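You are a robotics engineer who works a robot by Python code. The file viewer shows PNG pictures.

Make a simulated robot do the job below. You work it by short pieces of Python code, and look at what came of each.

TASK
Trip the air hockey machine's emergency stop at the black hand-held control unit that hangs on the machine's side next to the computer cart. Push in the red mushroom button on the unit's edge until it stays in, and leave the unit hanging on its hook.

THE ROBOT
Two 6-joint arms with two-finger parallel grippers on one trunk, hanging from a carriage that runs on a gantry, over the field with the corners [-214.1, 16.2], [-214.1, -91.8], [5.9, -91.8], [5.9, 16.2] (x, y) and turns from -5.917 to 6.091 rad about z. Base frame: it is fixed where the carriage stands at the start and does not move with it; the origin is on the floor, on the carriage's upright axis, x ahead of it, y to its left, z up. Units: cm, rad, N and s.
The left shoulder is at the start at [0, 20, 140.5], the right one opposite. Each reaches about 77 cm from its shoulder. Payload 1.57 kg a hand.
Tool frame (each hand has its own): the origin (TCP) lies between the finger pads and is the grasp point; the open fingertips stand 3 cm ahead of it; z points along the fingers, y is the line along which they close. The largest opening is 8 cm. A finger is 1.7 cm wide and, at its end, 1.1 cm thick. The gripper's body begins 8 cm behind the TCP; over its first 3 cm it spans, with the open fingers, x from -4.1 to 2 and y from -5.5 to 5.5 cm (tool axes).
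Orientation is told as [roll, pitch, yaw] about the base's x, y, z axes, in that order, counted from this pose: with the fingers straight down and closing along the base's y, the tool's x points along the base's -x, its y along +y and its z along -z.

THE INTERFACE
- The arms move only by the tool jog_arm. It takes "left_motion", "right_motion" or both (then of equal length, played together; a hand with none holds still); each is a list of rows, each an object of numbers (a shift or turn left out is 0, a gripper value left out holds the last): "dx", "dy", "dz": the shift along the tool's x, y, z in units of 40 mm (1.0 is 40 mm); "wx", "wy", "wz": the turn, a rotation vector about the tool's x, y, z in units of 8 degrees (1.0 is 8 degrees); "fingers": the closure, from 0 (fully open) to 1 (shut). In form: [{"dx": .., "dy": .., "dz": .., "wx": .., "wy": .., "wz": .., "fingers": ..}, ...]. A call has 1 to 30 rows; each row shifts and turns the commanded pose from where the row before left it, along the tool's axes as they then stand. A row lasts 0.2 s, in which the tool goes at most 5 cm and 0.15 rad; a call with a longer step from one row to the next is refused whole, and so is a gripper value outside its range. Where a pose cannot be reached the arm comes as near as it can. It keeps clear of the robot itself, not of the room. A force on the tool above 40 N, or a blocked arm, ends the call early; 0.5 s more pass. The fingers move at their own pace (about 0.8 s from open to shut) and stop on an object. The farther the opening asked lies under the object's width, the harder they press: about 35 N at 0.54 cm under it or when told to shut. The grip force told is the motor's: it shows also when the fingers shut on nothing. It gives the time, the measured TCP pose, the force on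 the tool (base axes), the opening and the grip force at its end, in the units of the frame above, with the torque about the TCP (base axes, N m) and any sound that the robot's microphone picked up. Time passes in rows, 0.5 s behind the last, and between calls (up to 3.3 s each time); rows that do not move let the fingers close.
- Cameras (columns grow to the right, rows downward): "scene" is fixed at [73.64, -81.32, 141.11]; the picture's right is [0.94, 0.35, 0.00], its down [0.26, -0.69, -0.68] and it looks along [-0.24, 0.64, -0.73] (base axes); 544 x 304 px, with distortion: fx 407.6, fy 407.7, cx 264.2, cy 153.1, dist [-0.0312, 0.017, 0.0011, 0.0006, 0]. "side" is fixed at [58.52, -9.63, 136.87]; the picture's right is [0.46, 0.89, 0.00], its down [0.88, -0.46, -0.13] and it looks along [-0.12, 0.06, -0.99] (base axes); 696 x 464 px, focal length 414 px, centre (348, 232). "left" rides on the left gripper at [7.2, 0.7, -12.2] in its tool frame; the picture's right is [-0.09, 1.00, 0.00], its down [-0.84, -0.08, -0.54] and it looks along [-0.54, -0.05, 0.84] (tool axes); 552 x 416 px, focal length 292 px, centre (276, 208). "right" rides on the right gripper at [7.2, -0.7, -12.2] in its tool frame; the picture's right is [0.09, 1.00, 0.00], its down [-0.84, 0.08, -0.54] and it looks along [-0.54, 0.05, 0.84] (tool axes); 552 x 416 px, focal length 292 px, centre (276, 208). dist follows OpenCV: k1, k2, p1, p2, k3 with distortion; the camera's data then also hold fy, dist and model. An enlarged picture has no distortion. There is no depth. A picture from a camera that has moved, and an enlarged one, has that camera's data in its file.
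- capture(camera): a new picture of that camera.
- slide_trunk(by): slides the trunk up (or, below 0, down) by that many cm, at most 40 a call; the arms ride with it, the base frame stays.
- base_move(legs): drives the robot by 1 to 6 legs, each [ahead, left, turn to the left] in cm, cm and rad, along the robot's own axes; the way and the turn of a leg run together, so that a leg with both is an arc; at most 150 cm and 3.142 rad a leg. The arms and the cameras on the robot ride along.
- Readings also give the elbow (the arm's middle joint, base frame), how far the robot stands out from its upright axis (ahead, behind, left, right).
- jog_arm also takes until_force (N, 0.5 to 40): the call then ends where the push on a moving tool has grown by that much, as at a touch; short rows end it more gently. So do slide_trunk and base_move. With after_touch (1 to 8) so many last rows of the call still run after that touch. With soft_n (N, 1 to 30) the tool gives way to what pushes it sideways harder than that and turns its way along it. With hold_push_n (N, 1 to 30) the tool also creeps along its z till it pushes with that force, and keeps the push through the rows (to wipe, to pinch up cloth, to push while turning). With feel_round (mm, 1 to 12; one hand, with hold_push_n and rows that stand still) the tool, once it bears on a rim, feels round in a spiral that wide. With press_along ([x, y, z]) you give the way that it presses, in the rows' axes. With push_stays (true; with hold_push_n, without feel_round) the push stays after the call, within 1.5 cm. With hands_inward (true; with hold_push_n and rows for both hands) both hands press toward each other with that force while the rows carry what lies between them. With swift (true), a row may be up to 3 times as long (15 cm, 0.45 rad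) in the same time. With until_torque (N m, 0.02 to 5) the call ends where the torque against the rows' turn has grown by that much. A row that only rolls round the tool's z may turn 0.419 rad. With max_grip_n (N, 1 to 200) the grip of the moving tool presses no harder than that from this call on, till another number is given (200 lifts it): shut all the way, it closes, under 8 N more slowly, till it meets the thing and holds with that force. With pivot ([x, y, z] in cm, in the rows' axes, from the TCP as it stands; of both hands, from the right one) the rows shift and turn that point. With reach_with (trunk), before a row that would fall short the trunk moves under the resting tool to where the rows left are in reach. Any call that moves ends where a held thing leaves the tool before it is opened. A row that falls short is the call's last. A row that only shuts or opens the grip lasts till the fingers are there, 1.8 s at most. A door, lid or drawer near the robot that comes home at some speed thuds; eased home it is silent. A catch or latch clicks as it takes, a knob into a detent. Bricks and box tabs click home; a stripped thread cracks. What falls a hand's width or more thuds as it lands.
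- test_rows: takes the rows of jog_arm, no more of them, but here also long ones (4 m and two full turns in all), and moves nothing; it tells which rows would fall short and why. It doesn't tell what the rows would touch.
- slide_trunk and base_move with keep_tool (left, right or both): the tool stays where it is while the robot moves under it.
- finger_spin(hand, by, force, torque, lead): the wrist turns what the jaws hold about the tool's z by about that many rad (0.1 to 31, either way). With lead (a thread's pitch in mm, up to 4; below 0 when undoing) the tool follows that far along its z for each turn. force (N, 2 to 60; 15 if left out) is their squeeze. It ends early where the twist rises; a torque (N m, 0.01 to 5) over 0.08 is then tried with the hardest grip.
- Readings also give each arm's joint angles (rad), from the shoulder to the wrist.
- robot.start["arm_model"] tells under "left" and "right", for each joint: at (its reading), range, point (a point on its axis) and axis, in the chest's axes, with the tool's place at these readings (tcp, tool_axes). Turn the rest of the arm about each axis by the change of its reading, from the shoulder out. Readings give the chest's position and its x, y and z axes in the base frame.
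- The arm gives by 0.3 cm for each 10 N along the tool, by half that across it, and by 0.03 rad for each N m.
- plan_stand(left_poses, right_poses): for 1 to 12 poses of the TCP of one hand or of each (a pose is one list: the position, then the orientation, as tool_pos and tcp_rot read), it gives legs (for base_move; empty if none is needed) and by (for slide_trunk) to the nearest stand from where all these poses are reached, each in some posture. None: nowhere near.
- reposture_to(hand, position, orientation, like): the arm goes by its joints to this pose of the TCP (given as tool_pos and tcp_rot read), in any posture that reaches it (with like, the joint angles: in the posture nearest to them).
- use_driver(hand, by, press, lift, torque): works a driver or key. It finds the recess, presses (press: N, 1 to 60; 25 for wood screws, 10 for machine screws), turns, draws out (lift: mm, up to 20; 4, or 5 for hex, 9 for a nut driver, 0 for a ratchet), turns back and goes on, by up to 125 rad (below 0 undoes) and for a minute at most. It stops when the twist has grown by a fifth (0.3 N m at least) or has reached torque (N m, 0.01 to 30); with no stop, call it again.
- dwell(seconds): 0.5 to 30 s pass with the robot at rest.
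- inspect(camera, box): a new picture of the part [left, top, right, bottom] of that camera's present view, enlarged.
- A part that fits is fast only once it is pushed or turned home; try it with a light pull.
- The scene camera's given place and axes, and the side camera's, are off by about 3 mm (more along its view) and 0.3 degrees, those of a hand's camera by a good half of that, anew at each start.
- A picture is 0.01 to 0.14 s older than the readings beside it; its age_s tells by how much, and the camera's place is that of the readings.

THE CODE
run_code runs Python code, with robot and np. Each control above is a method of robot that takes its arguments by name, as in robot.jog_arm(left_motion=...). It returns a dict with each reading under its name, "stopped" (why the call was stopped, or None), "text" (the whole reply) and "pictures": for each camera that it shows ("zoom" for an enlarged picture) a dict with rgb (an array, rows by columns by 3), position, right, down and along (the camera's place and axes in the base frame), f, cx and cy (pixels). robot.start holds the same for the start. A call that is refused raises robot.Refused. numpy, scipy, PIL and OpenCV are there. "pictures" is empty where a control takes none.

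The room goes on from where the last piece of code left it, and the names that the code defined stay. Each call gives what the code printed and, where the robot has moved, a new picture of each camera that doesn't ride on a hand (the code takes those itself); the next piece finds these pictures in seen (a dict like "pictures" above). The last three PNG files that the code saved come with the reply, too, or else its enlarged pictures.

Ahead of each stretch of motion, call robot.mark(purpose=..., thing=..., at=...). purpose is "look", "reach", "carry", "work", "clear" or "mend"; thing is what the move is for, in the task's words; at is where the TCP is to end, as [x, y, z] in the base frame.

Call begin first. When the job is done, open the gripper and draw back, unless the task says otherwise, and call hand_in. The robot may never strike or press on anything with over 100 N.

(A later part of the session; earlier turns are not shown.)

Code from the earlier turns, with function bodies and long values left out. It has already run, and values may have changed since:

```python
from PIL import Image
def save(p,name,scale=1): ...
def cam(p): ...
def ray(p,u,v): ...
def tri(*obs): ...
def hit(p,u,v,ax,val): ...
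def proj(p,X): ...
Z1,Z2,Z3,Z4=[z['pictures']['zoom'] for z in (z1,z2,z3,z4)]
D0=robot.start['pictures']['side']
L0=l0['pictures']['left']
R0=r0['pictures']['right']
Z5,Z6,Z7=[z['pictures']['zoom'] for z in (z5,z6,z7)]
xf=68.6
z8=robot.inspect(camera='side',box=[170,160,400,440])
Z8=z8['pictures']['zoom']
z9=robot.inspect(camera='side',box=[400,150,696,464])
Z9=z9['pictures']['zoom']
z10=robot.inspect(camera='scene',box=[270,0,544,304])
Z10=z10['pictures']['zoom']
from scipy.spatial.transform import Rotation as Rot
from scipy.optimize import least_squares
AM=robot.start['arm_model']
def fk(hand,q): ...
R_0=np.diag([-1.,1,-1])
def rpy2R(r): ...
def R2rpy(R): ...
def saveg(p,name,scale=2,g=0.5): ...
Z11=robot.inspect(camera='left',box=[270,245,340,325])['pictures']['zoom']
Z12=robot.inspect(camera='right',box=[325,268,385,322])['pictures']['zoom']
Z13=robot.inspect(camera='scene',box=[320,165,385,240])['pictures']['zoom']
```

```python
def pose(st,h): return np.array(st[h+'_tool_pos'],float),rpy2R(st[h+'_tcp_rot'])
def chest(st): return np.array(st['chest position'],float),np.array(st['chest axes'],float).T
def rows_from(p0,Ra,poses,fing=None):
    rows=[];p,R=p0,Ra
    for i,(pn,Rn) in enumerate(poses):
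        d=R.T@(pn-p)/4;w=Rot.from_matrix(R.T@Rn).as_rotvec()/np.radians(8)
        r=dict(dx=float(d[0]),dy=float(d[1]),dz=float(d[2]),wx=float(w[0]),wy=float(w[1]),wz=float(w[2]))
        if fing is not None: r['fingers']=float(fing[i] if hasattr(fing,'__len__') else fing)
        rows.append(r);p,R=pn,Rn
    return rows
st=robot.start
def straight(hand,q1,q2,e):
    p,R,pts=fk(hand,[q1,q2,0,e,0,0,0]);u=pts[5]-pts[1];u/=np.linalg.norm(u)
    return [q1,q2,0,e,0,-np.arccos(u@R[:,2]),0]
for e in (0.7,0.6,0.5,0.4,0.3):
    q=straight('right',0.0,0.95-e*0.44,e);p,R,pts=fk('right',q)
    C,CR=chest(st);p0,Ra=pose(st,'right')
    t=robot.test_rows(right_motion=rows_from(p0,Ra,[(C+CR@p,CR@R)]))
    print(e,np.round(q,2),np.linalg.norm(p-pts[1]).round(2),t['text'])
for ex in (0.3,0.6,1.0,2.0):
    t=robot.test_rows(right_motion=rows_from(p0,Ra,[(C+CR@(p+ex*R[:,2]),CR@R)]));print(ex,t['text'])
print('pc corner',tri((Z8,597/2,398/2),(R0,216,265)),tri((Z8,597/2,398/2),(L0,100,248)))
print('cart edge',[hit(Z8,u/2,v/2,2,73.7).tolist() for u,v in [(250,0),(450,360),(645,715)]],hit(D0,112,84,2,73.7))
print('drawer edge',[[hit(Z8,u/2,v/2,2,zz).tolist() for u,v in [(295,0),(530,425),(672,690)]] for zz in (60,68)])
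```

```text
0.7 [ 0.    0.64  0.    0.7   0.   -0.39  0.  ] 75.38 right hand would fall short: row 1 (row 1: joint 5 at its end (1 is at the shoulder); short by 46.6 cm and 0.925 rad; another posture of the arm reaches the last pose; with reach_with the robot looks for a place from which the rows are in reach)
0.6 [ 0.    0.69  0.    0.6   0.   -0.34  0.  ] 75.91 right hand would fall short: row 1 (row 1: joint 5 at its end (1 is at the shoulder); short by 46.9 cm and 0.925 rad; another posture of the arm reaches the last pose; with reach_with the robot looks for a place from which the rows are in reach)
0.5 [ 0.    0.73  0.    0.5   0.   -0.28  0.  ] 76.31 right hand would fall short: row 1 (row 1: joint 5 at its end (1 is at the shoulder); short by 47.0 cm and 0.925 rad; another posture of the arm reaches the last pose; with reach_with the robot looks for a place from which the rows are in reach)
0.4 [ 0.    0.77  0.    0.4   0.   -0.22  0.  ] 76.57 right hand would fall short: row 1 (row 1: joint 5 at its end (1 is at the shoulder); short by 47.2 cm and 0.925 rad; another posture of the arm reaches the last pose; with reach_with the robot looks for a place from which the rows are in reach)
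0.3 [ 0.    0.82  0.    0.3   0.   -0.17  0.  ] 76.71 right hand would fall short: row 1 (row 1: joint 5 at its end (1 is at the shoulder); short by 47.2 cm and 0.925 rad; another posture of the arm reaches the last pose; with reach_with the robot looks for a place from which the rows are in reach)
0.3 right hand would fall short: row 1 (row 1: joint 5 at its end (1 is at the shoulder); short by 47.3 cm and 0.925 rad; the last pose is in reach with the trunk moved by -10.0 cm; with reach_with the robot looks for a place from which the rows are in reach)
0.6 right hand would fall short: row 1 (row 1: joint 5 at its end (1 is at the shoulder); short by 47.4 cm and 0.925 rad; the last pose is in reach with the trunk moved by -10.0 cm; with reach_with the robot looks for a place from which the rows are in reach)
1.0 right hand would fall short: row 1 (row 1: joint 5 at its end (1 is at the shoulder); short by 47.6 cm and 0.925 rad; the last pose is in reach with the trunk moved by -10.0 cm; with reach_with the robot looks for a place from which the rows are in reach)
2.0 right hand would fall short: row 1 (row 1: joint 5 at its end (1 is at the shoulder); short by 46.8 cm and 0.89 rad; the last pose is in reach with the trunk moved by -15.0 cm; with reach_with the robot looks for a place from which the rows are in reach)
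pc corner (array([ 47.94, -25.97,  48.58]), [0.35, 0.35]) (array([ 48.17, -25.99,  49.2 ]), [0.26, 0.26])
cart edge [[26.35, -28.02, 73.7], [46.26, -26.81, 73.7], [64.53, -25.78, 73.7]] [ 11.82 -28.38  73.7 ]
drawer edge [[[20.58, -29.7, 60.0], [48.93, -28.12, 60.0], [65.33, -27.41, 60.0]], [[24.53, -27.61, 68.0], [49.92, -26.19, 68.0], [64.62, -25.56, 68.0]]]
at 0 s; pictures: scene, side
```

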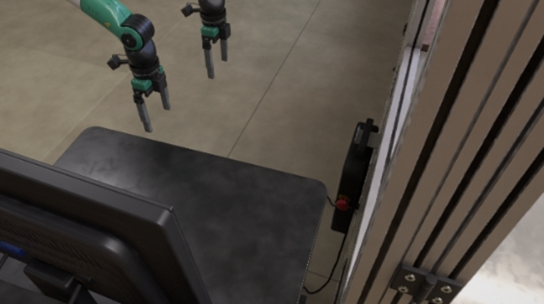

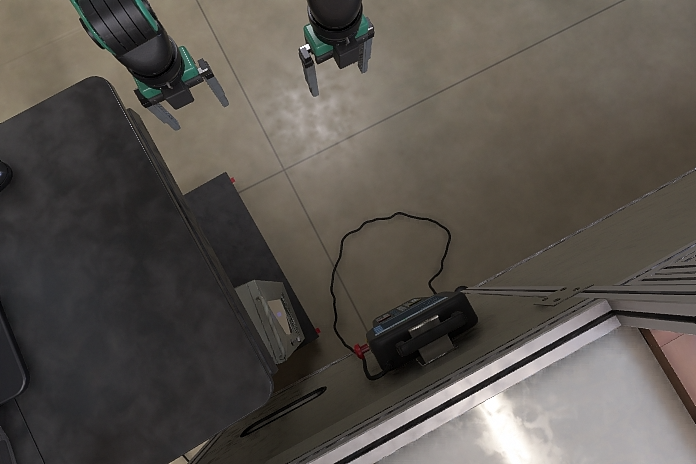

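```python
def jpath(hand,st,qs,n,ease=True):
    C,CR=chest(st);q0=np.array(st[hand+'_joint angles']);q1=np.array(qs);out=[]
    for i in range(1,n+1):
        s=i/n
        if ease: s=s*s*(3-2*s)
        p,R,_=fk(hand,q0+(q1-q0)*s);out.append((C+CR@p,CR@R))
    return out
for e in (0.5,0.4,0.3):
    q=straight('right',0.0,0.95-e*0.44,e)
    P=jpath('right',st,q,24)
    t=robot.test_rows(right_motion=rows_from(p0,Ra,P));print(e,t['text'])
for ex in (0.2,0.5,1.0):
    t=robot.test_rows(right_motion=rows_from(p0,Ra,P+[(P[-1][0]+ex*P[-1][1][:,2],P[-1][1])]));print(ex,t['text'])
Rt=79.55
for th in (4,5,6,7,8,9,10):
    a=np.radians(th);y0=-2.8
    sr=np.array([5.9+20*np.sin(a),y0-20*np.cos(a),100]);sl=np.array([5.9-20*np.sin(a),y0+20*np.cos(a),100])
    short=np.linalg.norm(np.array([70.8,-15.3,50.7])-sr)-Rt
    zs=[round(100-np.sqrt(Rt**2-(x-sl[0])**2-(9.8-sl[1])**2),1) for x in (70,70.5,71)]
    print(th,'right tip short of centre',round(short,2),'left z at x=70,70.5,71',zs)
Z14=robot.inspect(camera='scene',box=[335,112,395,190])['pictures']['zoom'];saveg(Z14,'z14.png',2.5)
saveg(Z2,'z2g.png',2)
Z15=robot.inspect(camera='side',box=[120,40,240,140])['pictures']['zoom'];saveg(Z15,'z15.png',1.5,0.8)
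```

```text
0.5 every row is in reach
0.4 every row is in reach
0.3 every row is in reach
0.2 every row is in reach
0.5 right hand would fall short: row 25 (row 25: the arm is stretched; short by 0.4 cm and 0.0 rad; the last pose is in reach with the trunk moved by -10.0 cm; with reach_with the robot looks for a place from which the rows are in reach)
1.0 right hand would fall short: row 25 (row 25: the arm is stretched; short by 0.8 cm and 0.0 rad; the last pose is in reach with the trunk moved by -10.0 cm; with reach_with the robot looks for a place from which the rows are in reach)
4 right tip short of centre 1.19 left z at x=70,70.5,71 [np.float64(55.5), np.float64(56.2), np.float64(57.0)]
5 right tip short of centre 0.91 left z at x=70,70.5,71 [np.float64(56.0), np.float64(56.7), np.float64(57.5)]
6 right tip short of centre 0.64 left z at x=70,70.5,71 [np.float64(56.5), np.float64(57.3), np.float64(58.0)]
7 right tip short of centre 0.36 left z at x=70,70.5,71 [np.float64(57.0), np.float64(57.8), np.float64(58.6)]
8 right tip short of centre 0.09 left z at x=70,70.5,71 [np.float64(57.5), np.float64(58.3), np.float64(59.2)]
9 right tip short of centre -0.19 left z at x=70,70.5,71 [np.float64(58.1), np.float64(58.9), np.float64(59.7)]
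10 right tip short of centre -0.46 left z at x=70,70.5,71 [np.float64(58.6), np.float64(59.5), np.float64(60.3)]
at 0 s; pictures: scene, side, z14.png, z2g.png, z15.png
```

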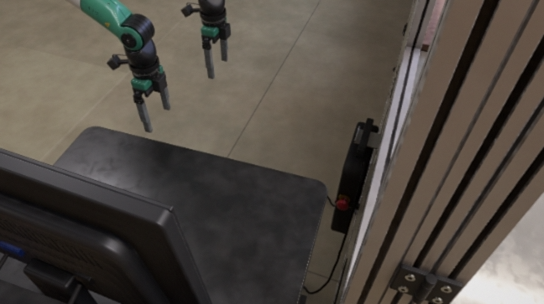

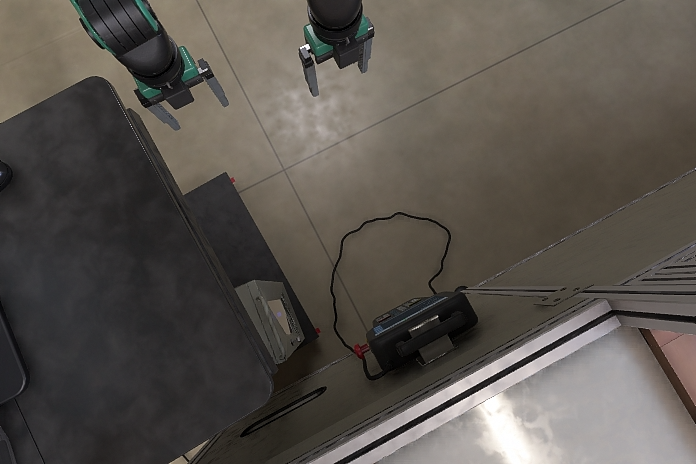

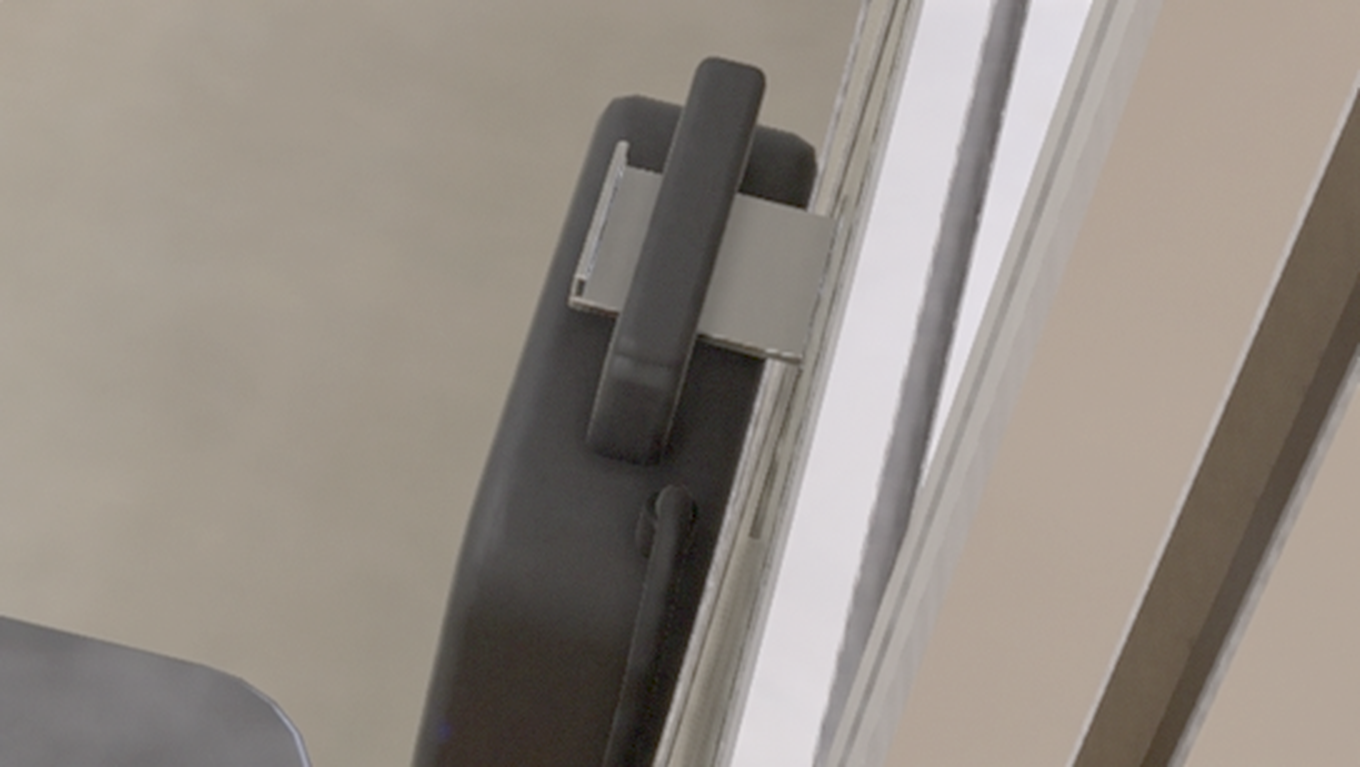

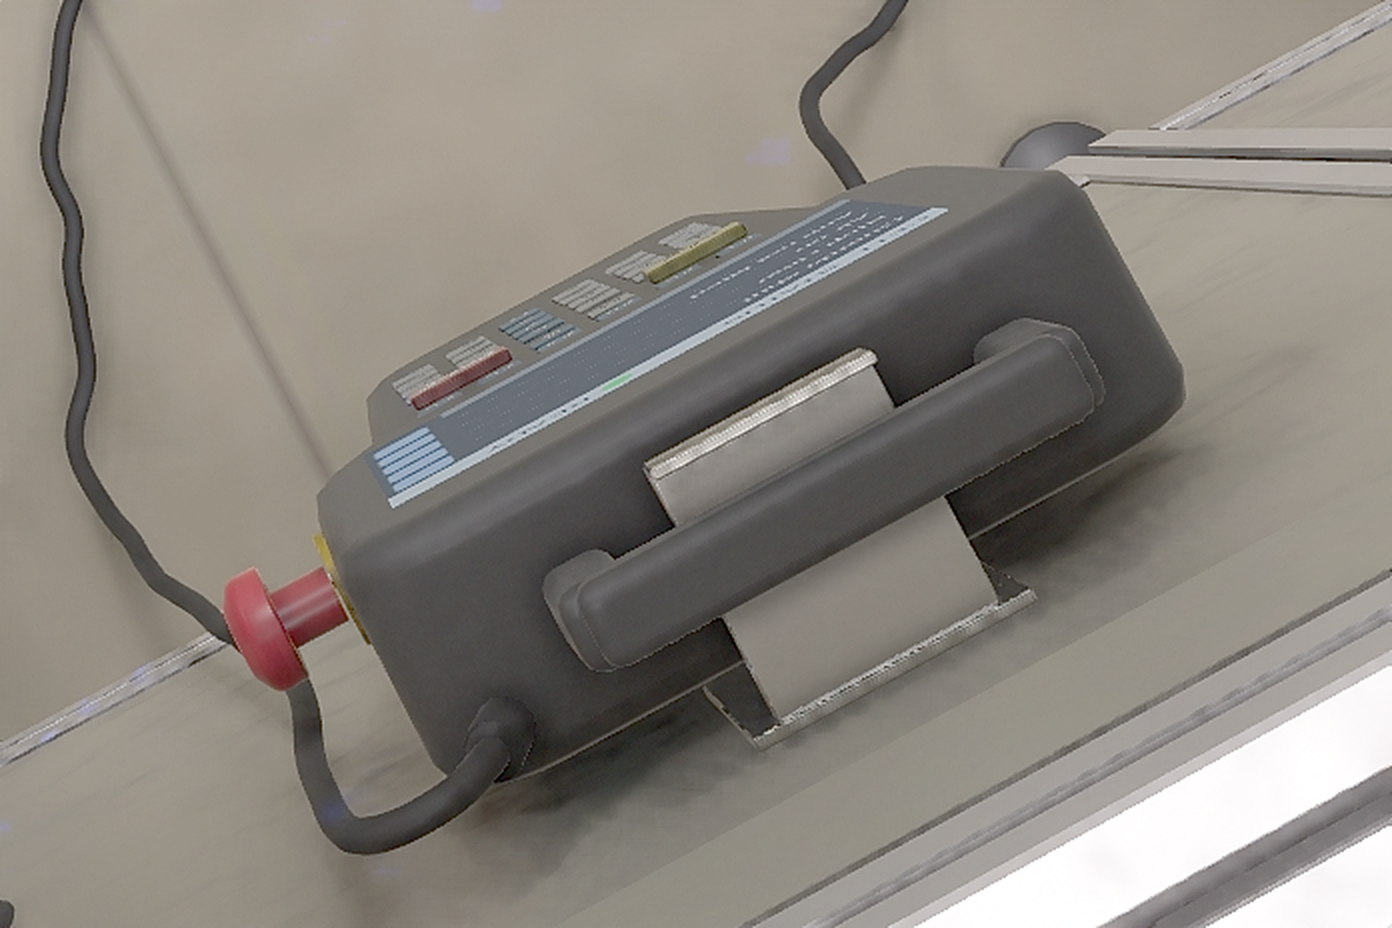

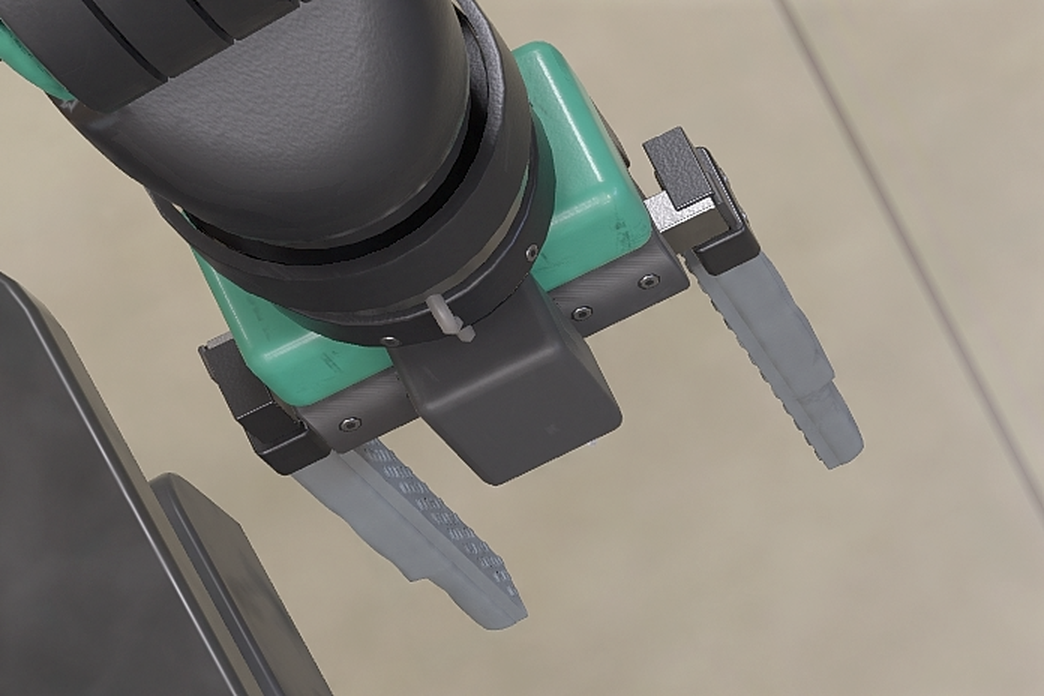

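```python
print('handle base',tri((Z14,625/2.5,460/2.5),(Z2,563/2,622/2)))
t=np.radians(7.5);w=np.array([5.93,-2.8]);c,s=np.cos(t/2),np.sin(t/2)
leg=[float(c*w[0]+s*w[1]),float(-s*w[0]+c*w[1]),float(t)]
robot.mark(purpose='reach',thing='red mushroom button and the opposite edge of the hand-held control unit',at=[68.2,-16.8,52.8])
st=robot.base_move(legs=[leg]);print(st['text'])
```

```text
handle base (array([71.92, -6.95, 63.07]), [0.09, 0.09])
clock: 1.4
left_tool_pos: [31.92, 5.95, 73.32]
left_tcp_rot: [0.001, -0.002, 0.133]
left_wrist_force: [0.1, 0.7, 0.1]
left_torque: [-0.02, -0.04, -0.01]
left_opening: 8.0
left_grasp_force: 0.1
left_joint angles: [-0.501, 0.475, 0.0, 0.29, 0.0, -0.763, 0.501]
left_elbow: [19.03, 10.89, 115.47]
right_tool_pos: [28.74, -18.12, 71.5]
right_tcp_rot: [0.001, 0.002, 0.134]
right_wrist_force: [0.4, -0.1, -0.3]
right_torque: [0.01, 0.02, -0.03]
right_opening: 7.99
right_grasp_force: 0.1
right_joint angles: [-0.084, -0.002, 0.0, 0.962, 0.0, -0.96, 0.082]
right_elbow: [11.7, -21.92, 110.29]
trunk travel left (down, up): [-40.5, 23.1]
robot x, y, heading: [5.87, -2.82, 0.14]
stands out: [32.0, 9.4, 28.5, 26.8]
chest position: [5.91, -2.82, 140.54]
chest axes: [[0.9913, 0.1315, -0.0001], [-0.1315, 0.9913, 0.0], [0.0001, 0.0, 1.0]]
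at 1 s; pictures: scene, side
```

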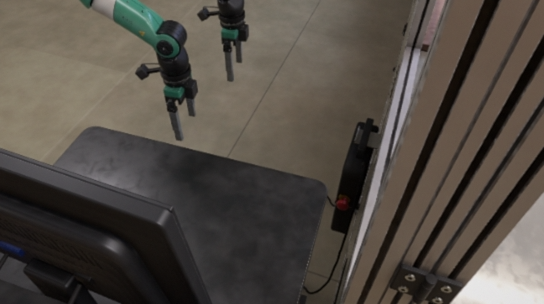

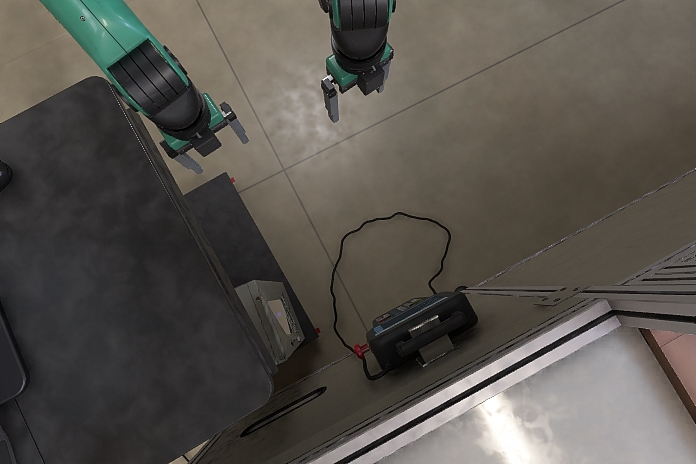

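```python
def aimq(hand,C,CR,target,e=0.36):
    tg=CR.T@(np.array(target,float)-C)
    def res(x):
        p,R,pts=fk(hand,straight(hand,x[0],x[1],e));u=tg-pts[1];return R[:,2]-u/np.linalg.norm(u)
    x=least_squares(res,[0,0.8]).x
    return straight(hand,x[0],x[1],e)
def tipof(hand,C,CR,q):
    p,R,pts=fk(hand,q);return C+CR@(p+3*R[:,2])
C,CR=chest(st);Cl=C-np.array([0,0,40.5])
qr=aimq('right',Cl,CR,[70.8,-17.2,50.8]);ql=aimq('left',Cl,CR,[70.5,12.0,57.6])
print(np.round(qr,3),tipof('right',Cl,CR,qr),np.round(ql,3),tipof('left',Cl,CR,ql))
print('right links',np.round([Cl+CR@x for x in fk('right',qr)[2]],1).tolist())
n=22
Pr=jpath('right',st,qr,n);Pl=jpath('left',st,ql,n)
rr=rows_from(*pose(st,'right'),Pr,1.0);rl=rows_from(*pose(st,'left'),Pl,1.0)
def mx(rows): return max(4*np.linalg.norm([r['dx'],r['dy'],r['dz']]) for r in rows),max(np.radians(8)*np.linalg.norm([r['wx'],r['wy'],r['wz']]) for r in rows)
print(mx(rr),mx(rl))
t=robot.test_rows(left_motion=rl,right_motion=rr)['text'];print(t)
if 'every row' in t and mx(rr)[0]<5 and mx(rl)[0]<5:
    robot.mark(purpose='reach',thing='red mushroom button and the opposite edge of the hand-held control unit',at=np.round(Pr[-1][0]-[0,0,40.5],1).tolist())
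    st=robot.jog_arm(left_motion=rl,right_motion=rr);print(st['text'])
    ok=st['stopped'] is None and np.linalg.norm(pose(st,'right')[0]-Pr[-1][0])<1 and np.linalg.norm(pose(st,'left')[0]-Pl[-1][0])<1
    if ok:
        st=robot.slide_trunk(by=-28);print(st['text'])
    L1=robot.capture(camera='left')['pictures']['left'];R1=robot.capture(camera='right')['pictures']['right']
    save(L1,'l1.png',2);save(R1,'r1.png',2)
```

```text
[ 0.045  0.746  0.     0.36   0.    -0.202  0.   ] [ 70.85760671 -17.19703986  50.75161975] [-0.206  0.851  0.     0.36   0.    -0.202  0.   ] [70.494161   11.99971996 57.59423584]
right links [[8.5, -22.6, 109.6], [8.5, -22.6, 100.0], [14.7, -22.1, 93.4], [31.5, -20.6, 80.1], [36.7, -20.2, 73.7], [50.9, -18.9, 66.5], [56.4, -18.5, 62.2]]
(np.float64(3.172702345844144), np.float64(0.06160387120404497)) (np.float64(3.179884873477428), np.float64(0.0712605355063955))
every row is in reach
clock: 6.4
left_tool_pos: [68.12, 12.37, 99.64]
left_tcp_rot: [-0.001, -1.01, -0.076]
left_wrist_force: [0.2, -1.0, 0.3]
left_torque: [0.0, 0.01, 0.01]
left_opening: 0.02
left_grasp_force: 18.6
left_joint angles: [-0.202, 0.874, 0.0, 0.307, 0.028, -0.171, -0.03]
left_elbow: [28.74, 15.43, 123.74]
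right_tool_pos: [68.37, -17.43, 93.23]
right_tcp_rot: [-0.004, -0.905, 0.089]
right_wrist_force: [0.2, 0.1, 1.0]
right_torque: [0.0, -0.01, -0.01]
right_opening: 0.0
right_grasp_force: 24.1
right_joint angles: [0.045, 0.71, 0.0, 0.436, -0.002, -0.241, -0.002]
right_elbow: [30.71, -20.93, 119.88]
left joints allow a turn about the tool's z of: [2.967, -3.142]
right joints allow a turn about the tool's z of: [4.363, -4.363]
trunk travel left (down, up): [-40.5, 23.1]
robot x, y, heading: [5.89, -2.84, 0.14]
stands out: [66.6, 9.4, 27.4, 26.6]
chest position: [5.94, -2.83, 140.54]
chest axes: [[0.9913, 0.1318, -0.0001], [-0.1318, 0.9913, 0.0], [0.0001, 0.0, 1.0]]
clock: 10.2
left_tool_pos: [68.06, 12.36, 71.62]
left_tcp_rot: [0.001, -1.008, -0.075]
left_wrist_force: [-0.3, 0.2, 0.0]
left_torque: [0.02, -0.02, -0.01]
left_opening: 0.02
left_grasp_force: 18.7
left_joint angles: [-0.202, 0.866, 0.0, 0.326, 0.026, -0.183, -0.028]
left_elbow: [28.47, 15.35, 95.57]
right_tool_pos: [68.35, -17.36, 65.19]
right_tcp_rot: [-0.004, -0.905, 0.089]
right_wrist_force: [0.2, 0.4, 0.1]
right_torque: [0.0, -0.02, -0.02]
right_opening: 0.0
right_grasp_force: 23.8
right_joint angles: [0.047, 0.707, 0.0, 0.447, 0.0, -0.248, -0.003]
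right_elbow: [30.61, -20.62, 91.62]
trunk travel left (down, up): [-12.5, 51.1]
robot x, y, heading: [5.9, -2.84, 0.14]
stands out: [66.6, 9.4, 27.4, 26.6]
chest position: [5.96, -2.72, 112.48]
chest axes: [[0.9913, 0.1318, -0.0001], [-0.1318, 0.9913, 0.0], [0.0001, 0.0, 1.0]]
at 10 s; pictures: scene, side, l1.png, r1.png
```

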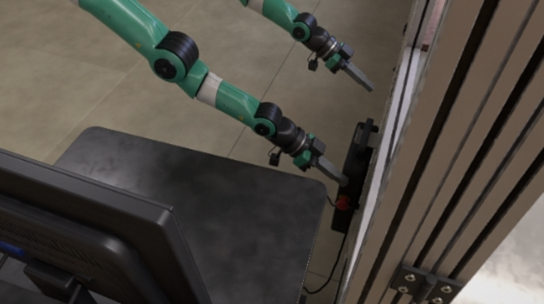

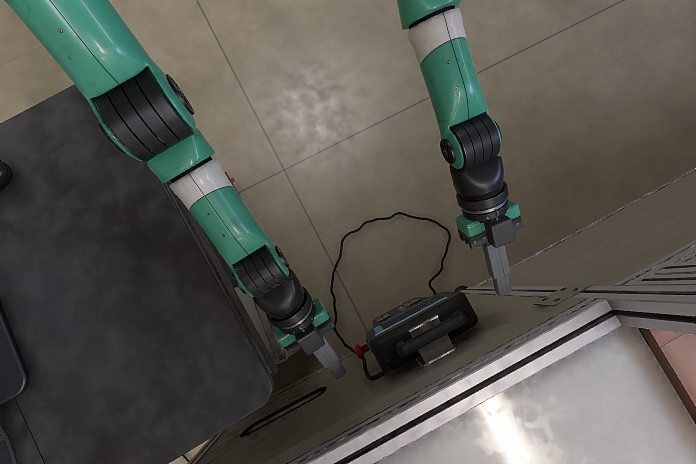

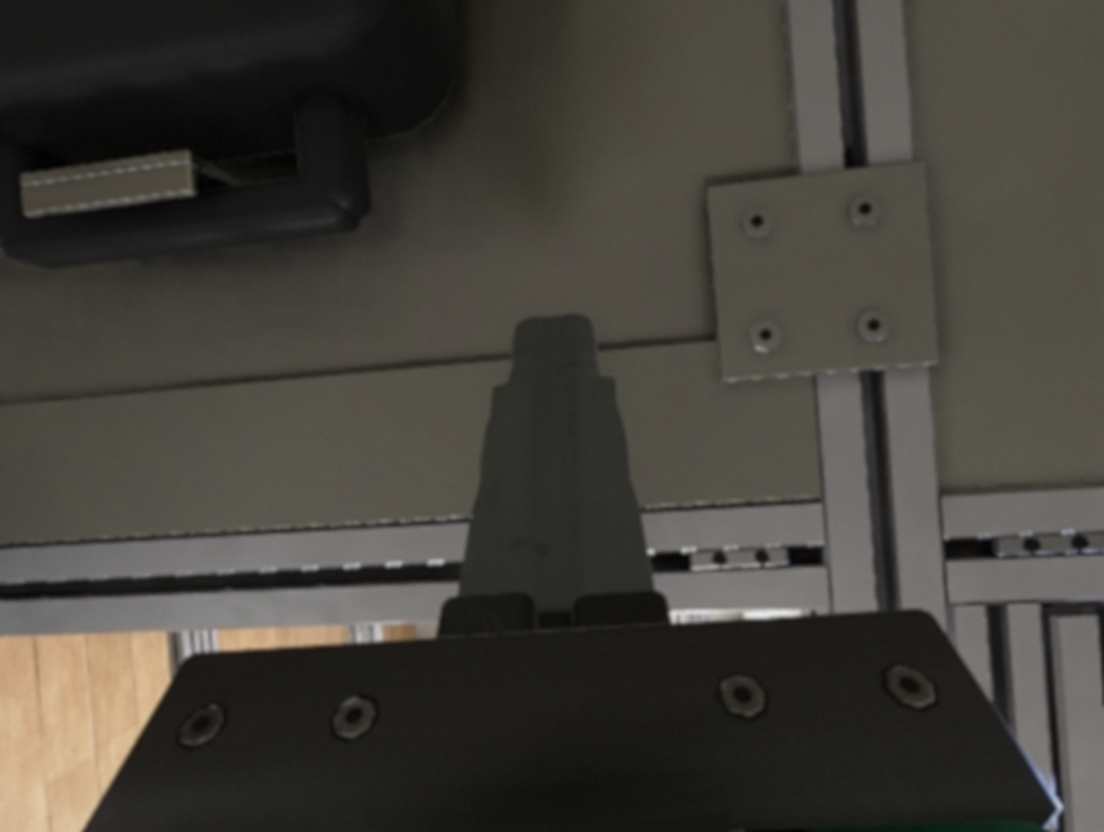

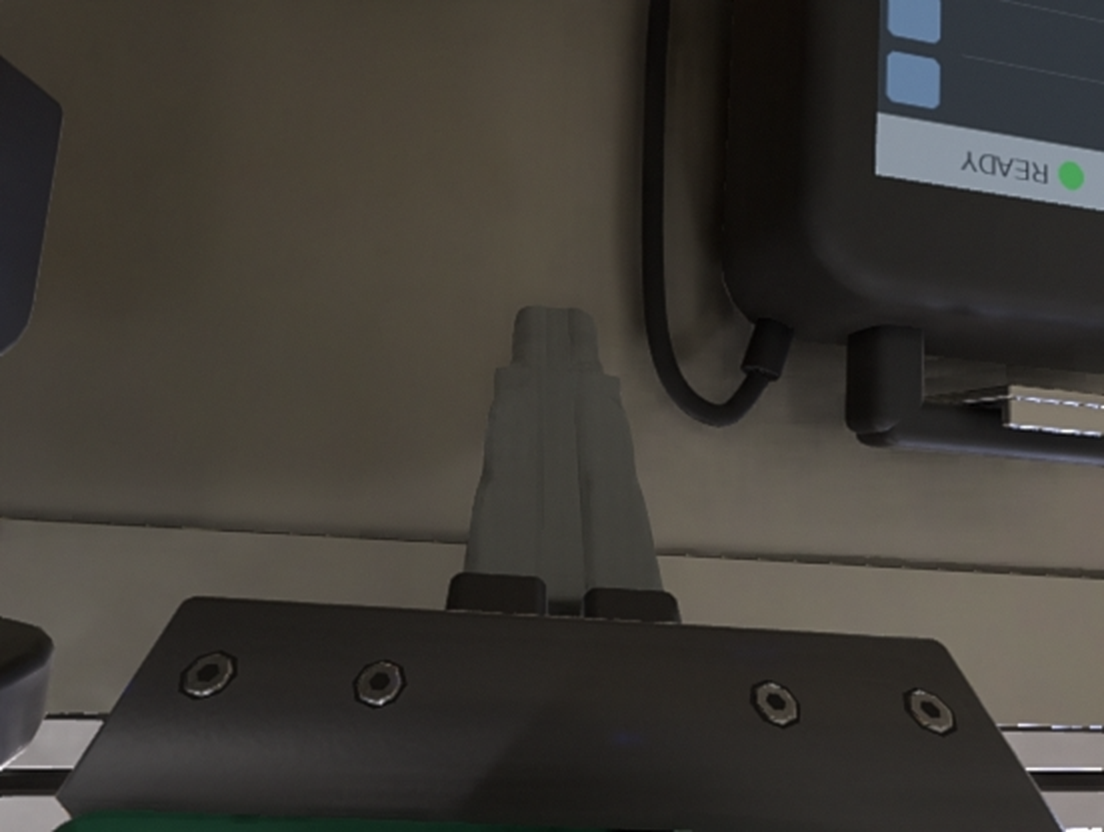

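```python
def tip(st,h):
    p,R=pose(st,h);return p+3*R[:,2]
from PIL import ImageDraw
def mark_img(p,pts,name,scale=2,g=0.6):
    a=(np.asarray(p['rgb']).astype(float)/255)**g*255
    im=Image.fromarray(a.clip(0,255).astype('uint8'));im=im.resize((int(im.width*scale),int(im.height*scale)),Image.LANCZOS)
    d=ImageDraw.Draw(im)
    for X in pts:
        u,v=proj(p,X)*scale;d.ellipse([u-3,v-3,u+3,v+3],outline=(0,255,0))
    im.save(name)
print(tip(st,'right'),tip(st,'left'))
print('screen corner',tri((R1,875/2,176/2),(Z2,393/2,507/2)))
print('lip -y top',tri((R1,1005/2,428/2),(L1,24/2,217/2)),tri((R1,1005/2,428/2),(L1,24/2,217/2),(Z2,652/2,476/2)))
print('lip +y top',tri((L1,194/2,194/2),(Z2,876/2,358/2)))
print('+y edge from left cam', hit(L1,462/2,40/2,0,74.3))
A=robot.inspect(camera='side',box=[300,320,400,395])['pictures']['zoom']
B=robot.inspect(camera='scene',box=[310,160,380,220])['pictures']['zoom']
Cc=robot.inspect(camera='side',box=[440,255,540,330])['pictures']['zoom']
mark_img(A,[tip(st,'right'),tip(st,'right')-[0,0,12.5]],'a.png',1.5);mark_img(B,[tip(st,'right'),tip(st,'right')-[0,0,12.5]],'b.png',2);mark_img(Cc,[tip(st,'left'),tip(st,'left')-[0,0,12.5]],'c.png',1.5)
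```

```text
[ 70.70098551 -17.16225573  63.33695808] [70.59039    12.17287257 70.01934084]
screen corner (array([68.59, -9.02, 58.29]), [0.1, 0.1])
lip -y top (array([69.74, -3.66, 64.88]), [0.15, 0.15]) (array([69.79, -3.72, 64.88]), [0.18, 0.13, 0.08])
lip +y top (array([69.91,  1.85, 64.95]), [0.04, 0.04])
+y edge from left cam [74.3   9.29 58.92]
at 10 s; pictures: a.png, b.png, c.png
```

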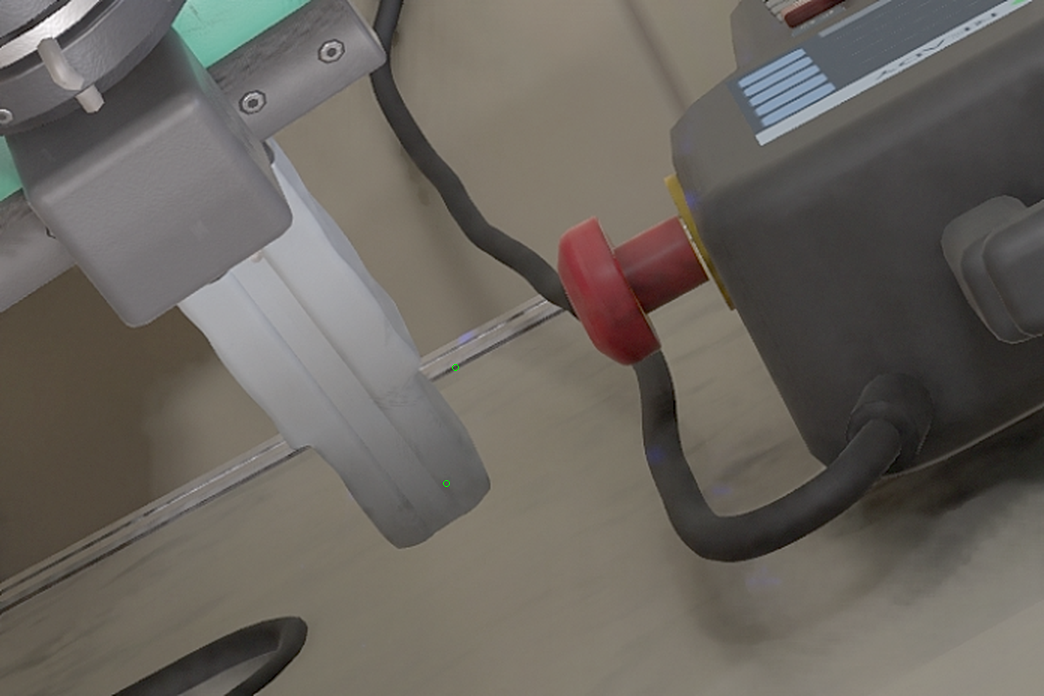

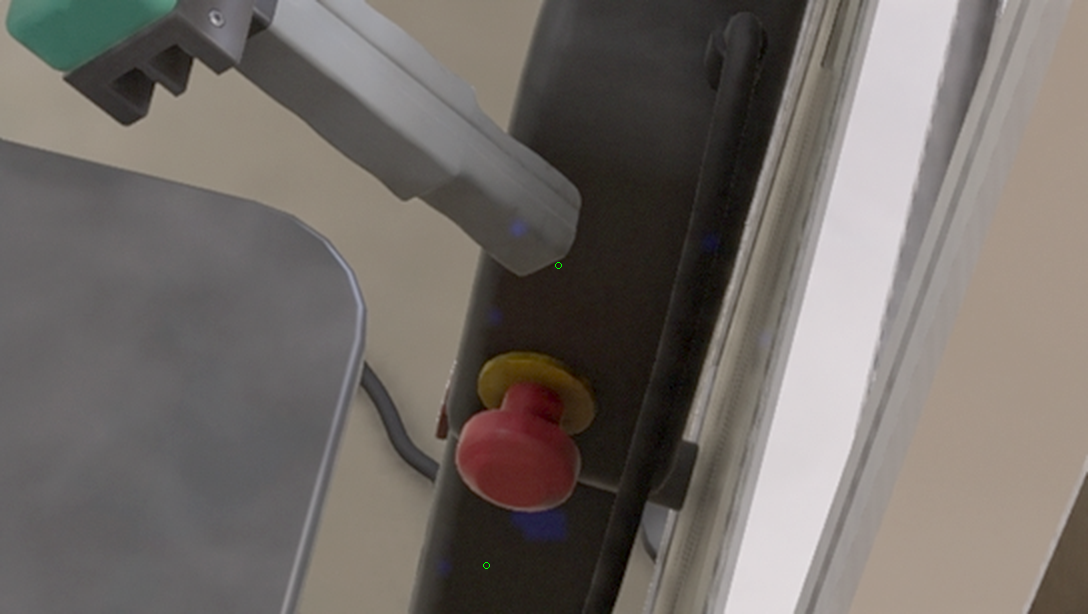

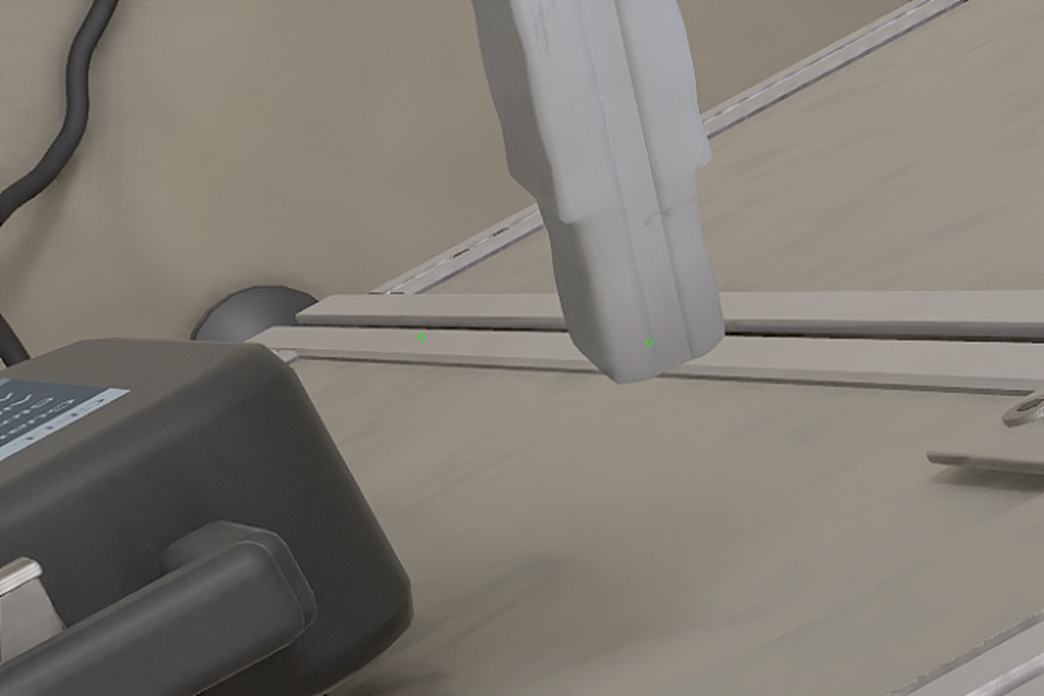

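```python
robot.mark(purpose='reach',thing='red mushroom button and the opposite edge of the hand-held control unit',at=[68.4,-17.4,52.7])
st=robot.slide_trunk(by=-12.5);print(st['text'])
print(tip(st,'right'),tip(st,'left'))
L2=robot.capture(camera='left')['pictures']['left'];R2=robot.capture(camera='right')['pictures']['right']
mark_img(L2,[tip(st,'left')],'l2.png');mark_img(R2,[tip(st,'right'),[70.8,-14.2,50.7]],'r2.png')
A2=robot.inspect(camera='side',box=[315,265,515,400])['pictures']['zoom'];mark_img(A2,[tip(st,'right'),tip(st,'left')],'a2.png',2)
```

```text
clock: 12.3
left_tool_pos: [68.09, 12.36, 59.41]
left_tcp_rot: [-0.002, -1.01, -0.076]
left_wrist_force: [-0.2, 0.2, 0.3]
left_torque: [-0.02, 0.0, -0.04]
left_opening: 0.02
left_grasp_force: 18.6
left_joint angles: [-0.204, 0.859, 0.0, 0.346, 0.021, -0.195, -0.021]
left_elbow: [28.54, 15.2, 82.65]
right_tool_pos: [68.61, -17.44, 52.76]
right_tcp_rot: [-0.007, -0.907, 0.089]
right_wrist_force: [0.1, -1.0, 1.0]
right_torque: [0.01, 0.01, 0.01]
right_opening: 0.0
right_grasp_force: 23.9
right_joint angles: [0.047, 0.712, 0.0, 0.435, 0.002, -0.241, -0.005]
right_elbow: [31.22, -20.59, 79.02]
trunk travel left (down, up): [0.0, 63.6]
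robot x, y, heading: [5.9, -2.84, 0.14]
stands out: [66.7, 9.4, 27.4, 26.7]
chest position: [5.98, -2.69, 100.05]
chest axes: [[0.9913, 0.1318, 0.0003], [-0.1318, 0.9913, 0.0], [-0.0003, 0.0, 1.0]]
[ 70.96543332 -17.25089445  50.9117108 ] [70.62270149 12.16112586 57.81442103]
at 12 s; pictures: scene, side, l2.png, r2.png, a2.png
```

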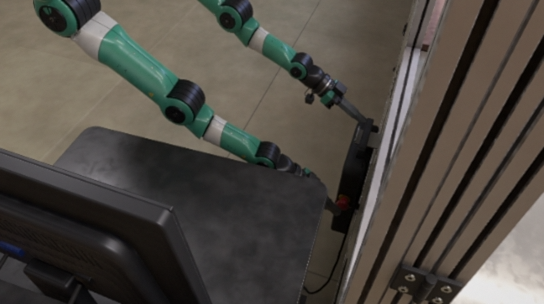

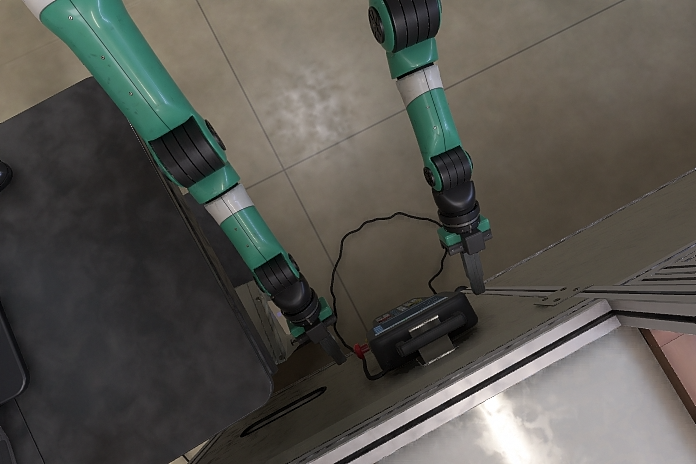

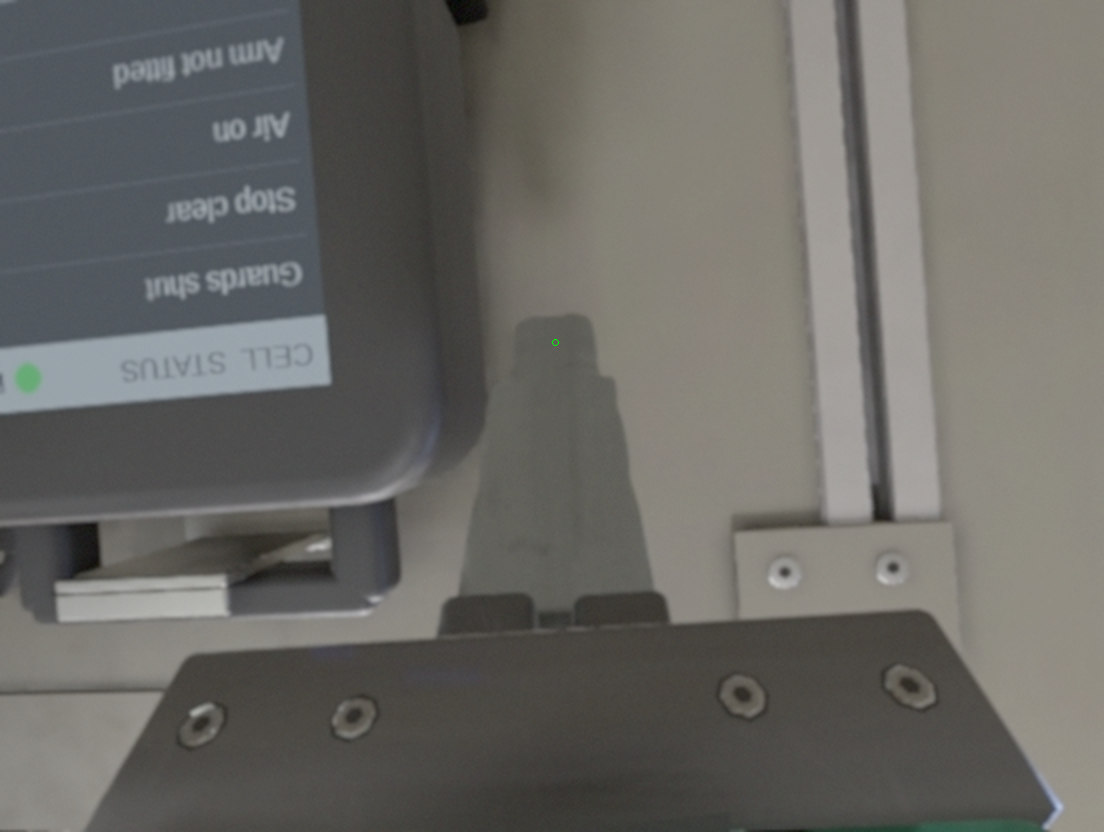

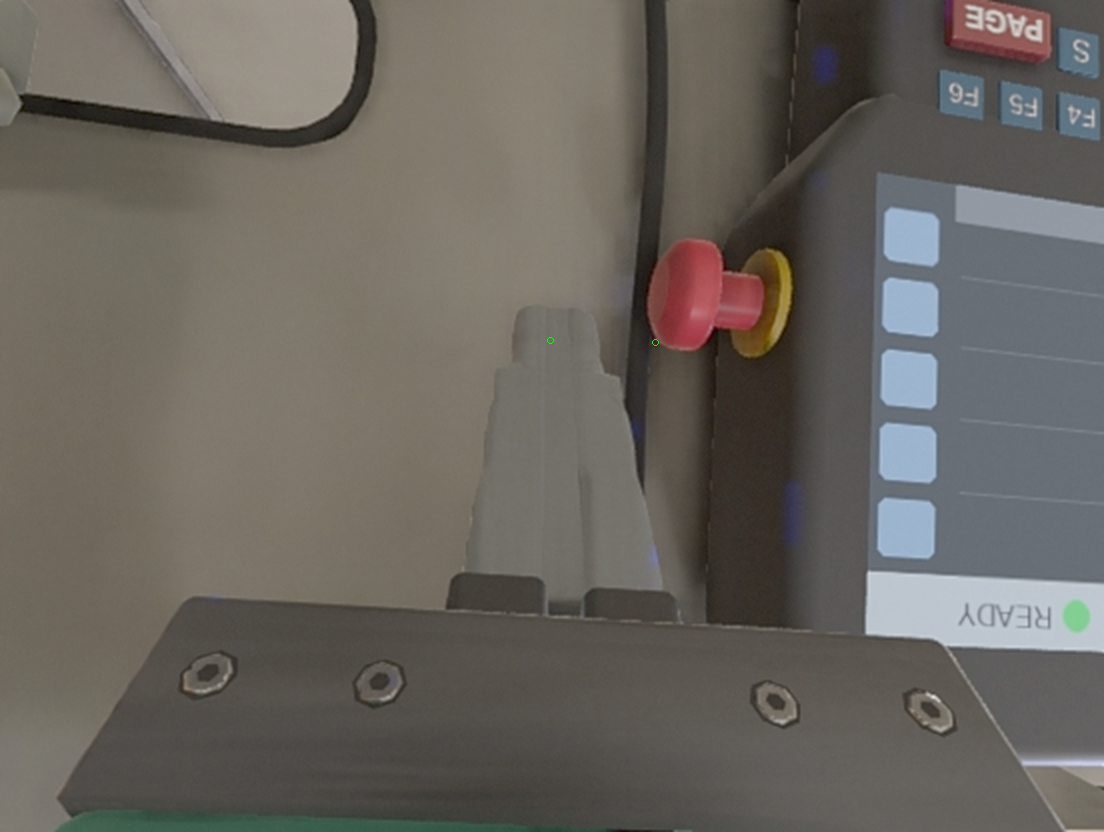

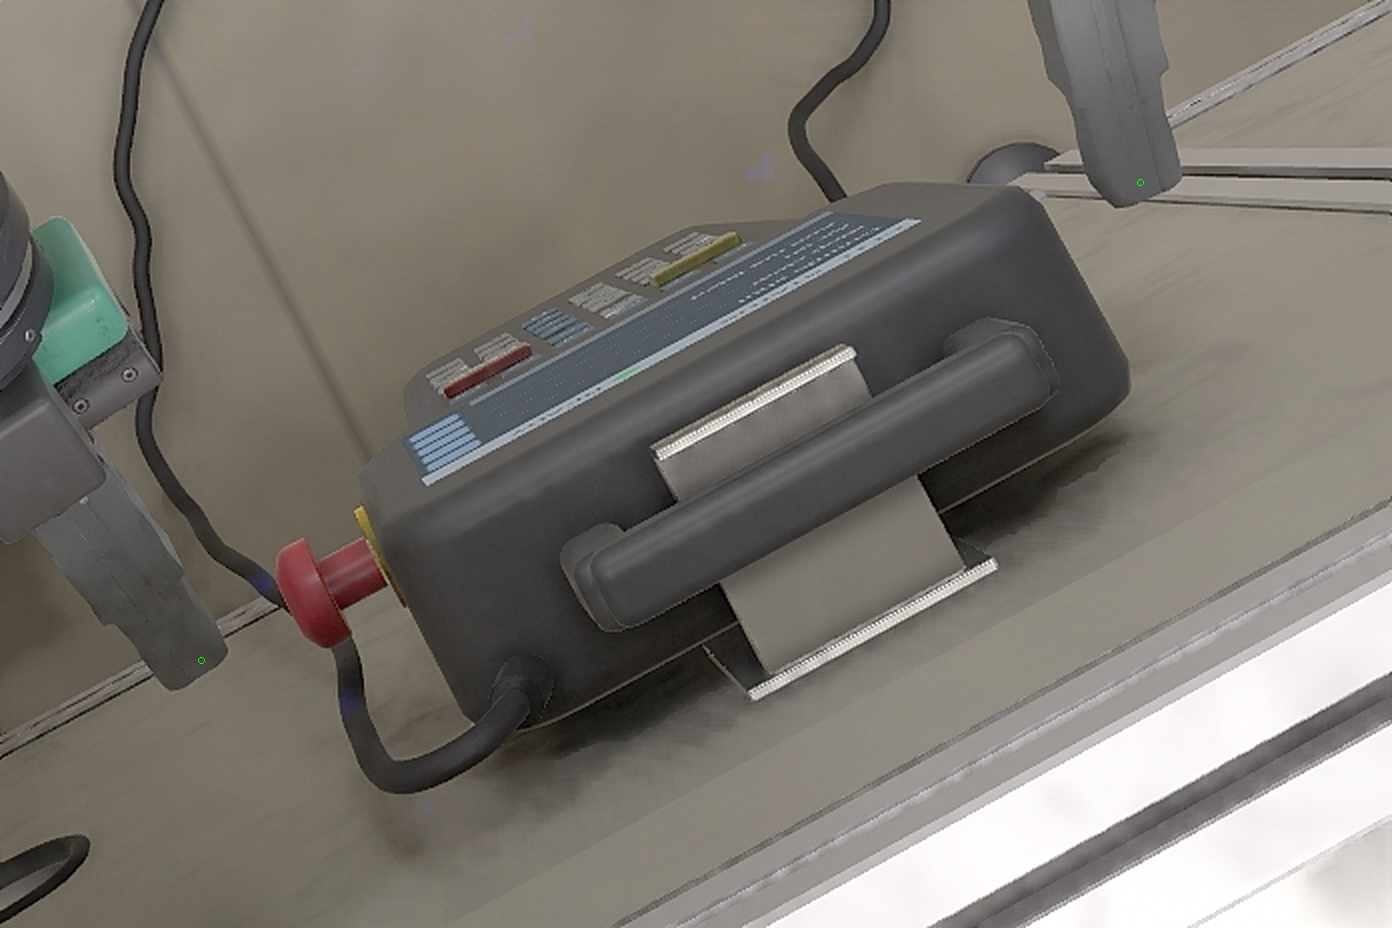

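```python
print('face',tri((R2,668/2,293/2),(Z4,270/1.5,352/1.5)))
print('head',tri((R2,689/2,295/2),(Z4,305/1.5,335/1.5)))
print('collar',tri((R2,760/2,303/2),(Z4,405/1.5,282/1.5)))
print('softkey R1/R2',tri((R1,913/2,80/2),(R2,906/2,528/2)),tri((R1,877/2,113/2),(R2,867/2,571/2)))
print('lip L1/L2',tri((L1,194/2,194/2),(L2,229/2,614/2)),tri((L1,24/2,217/2),(L2,59/2,620/2)))
print('screen TR',tri((L2,330/2,384/2),(Z2,947/2,210/2)))
print('front outline',[hit(L2,u/2,v/2,0,69.4).tolist() for u,v in [(420,100),(436,300),(442,400),(436,450),(415,480),(380,500),(300,508)]])
print('back outline',[hit(L2,u/2,v/2,0,74.2).tolist() for u,v in [(470,150),(482,300),(485,400)]])
C,CR=chest(st)
sr=C+CR@np.array([0,-19.96,0]);sl=C+CR@np.array([0,19.96,0])
print('reach now',np.linalg.norm(tip(st,'right')-sr),np.linalg.norm(tip(st,'left')-sl))
B2=robot.inspect(camera='scene',box=[315,180,370,228])['pictures']['zoom'];mark_img(B2,[tip(st,'right')],'b2.png',2)
R2z=robot.inspect(camera='right',box=[235,95,415,215])['pictures']['zoom'];mark_img(R2z,[tip(st,'right')],'r2z.png',2)
```

```text
face (array([ 70.98, -14.03,  49.15]), [0.19, 0.19])
head (array([ 71.03, -13.32,  49.11]), [0.15, 0.15])
collar (array([ 71.01, -11.12,  49.12]), [0.2, 0.2])
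softkey R1/R2 (array([68.36, -7.99, 55.4 ]), [0.01, 0.01]) (array([68.38, -9.05, 56.55]), [0.01, 0.01])
lip L1/L2 (array([69.91,  1.95, 64.98]), [0.03, 0.03]) (array([69.91, -3.74, 64.98]), [0.05, 0.05])
screen TR (array([68.69,  6.2 , 58.55]), [0.14, 0.14])
front outline [[69.4, 9.18, 51.18], [69.4, 9.18, 56.54], [69.4, 9.12, 59.23], [69.4, 8.84, 60.56], [69.4, 8.19, 61.33], [69.4, 7.15, 61.82], [69.4, 4.8, 61.91]]
back outline [[74.2, 9.31, 50.47], [74.2, 9.32, 55.71], [74.2, 9.14, 59.2]]
reach now 79.56120980622437 79.58589613475048
at 12 s; pictures: b2.png, r2z.png
```

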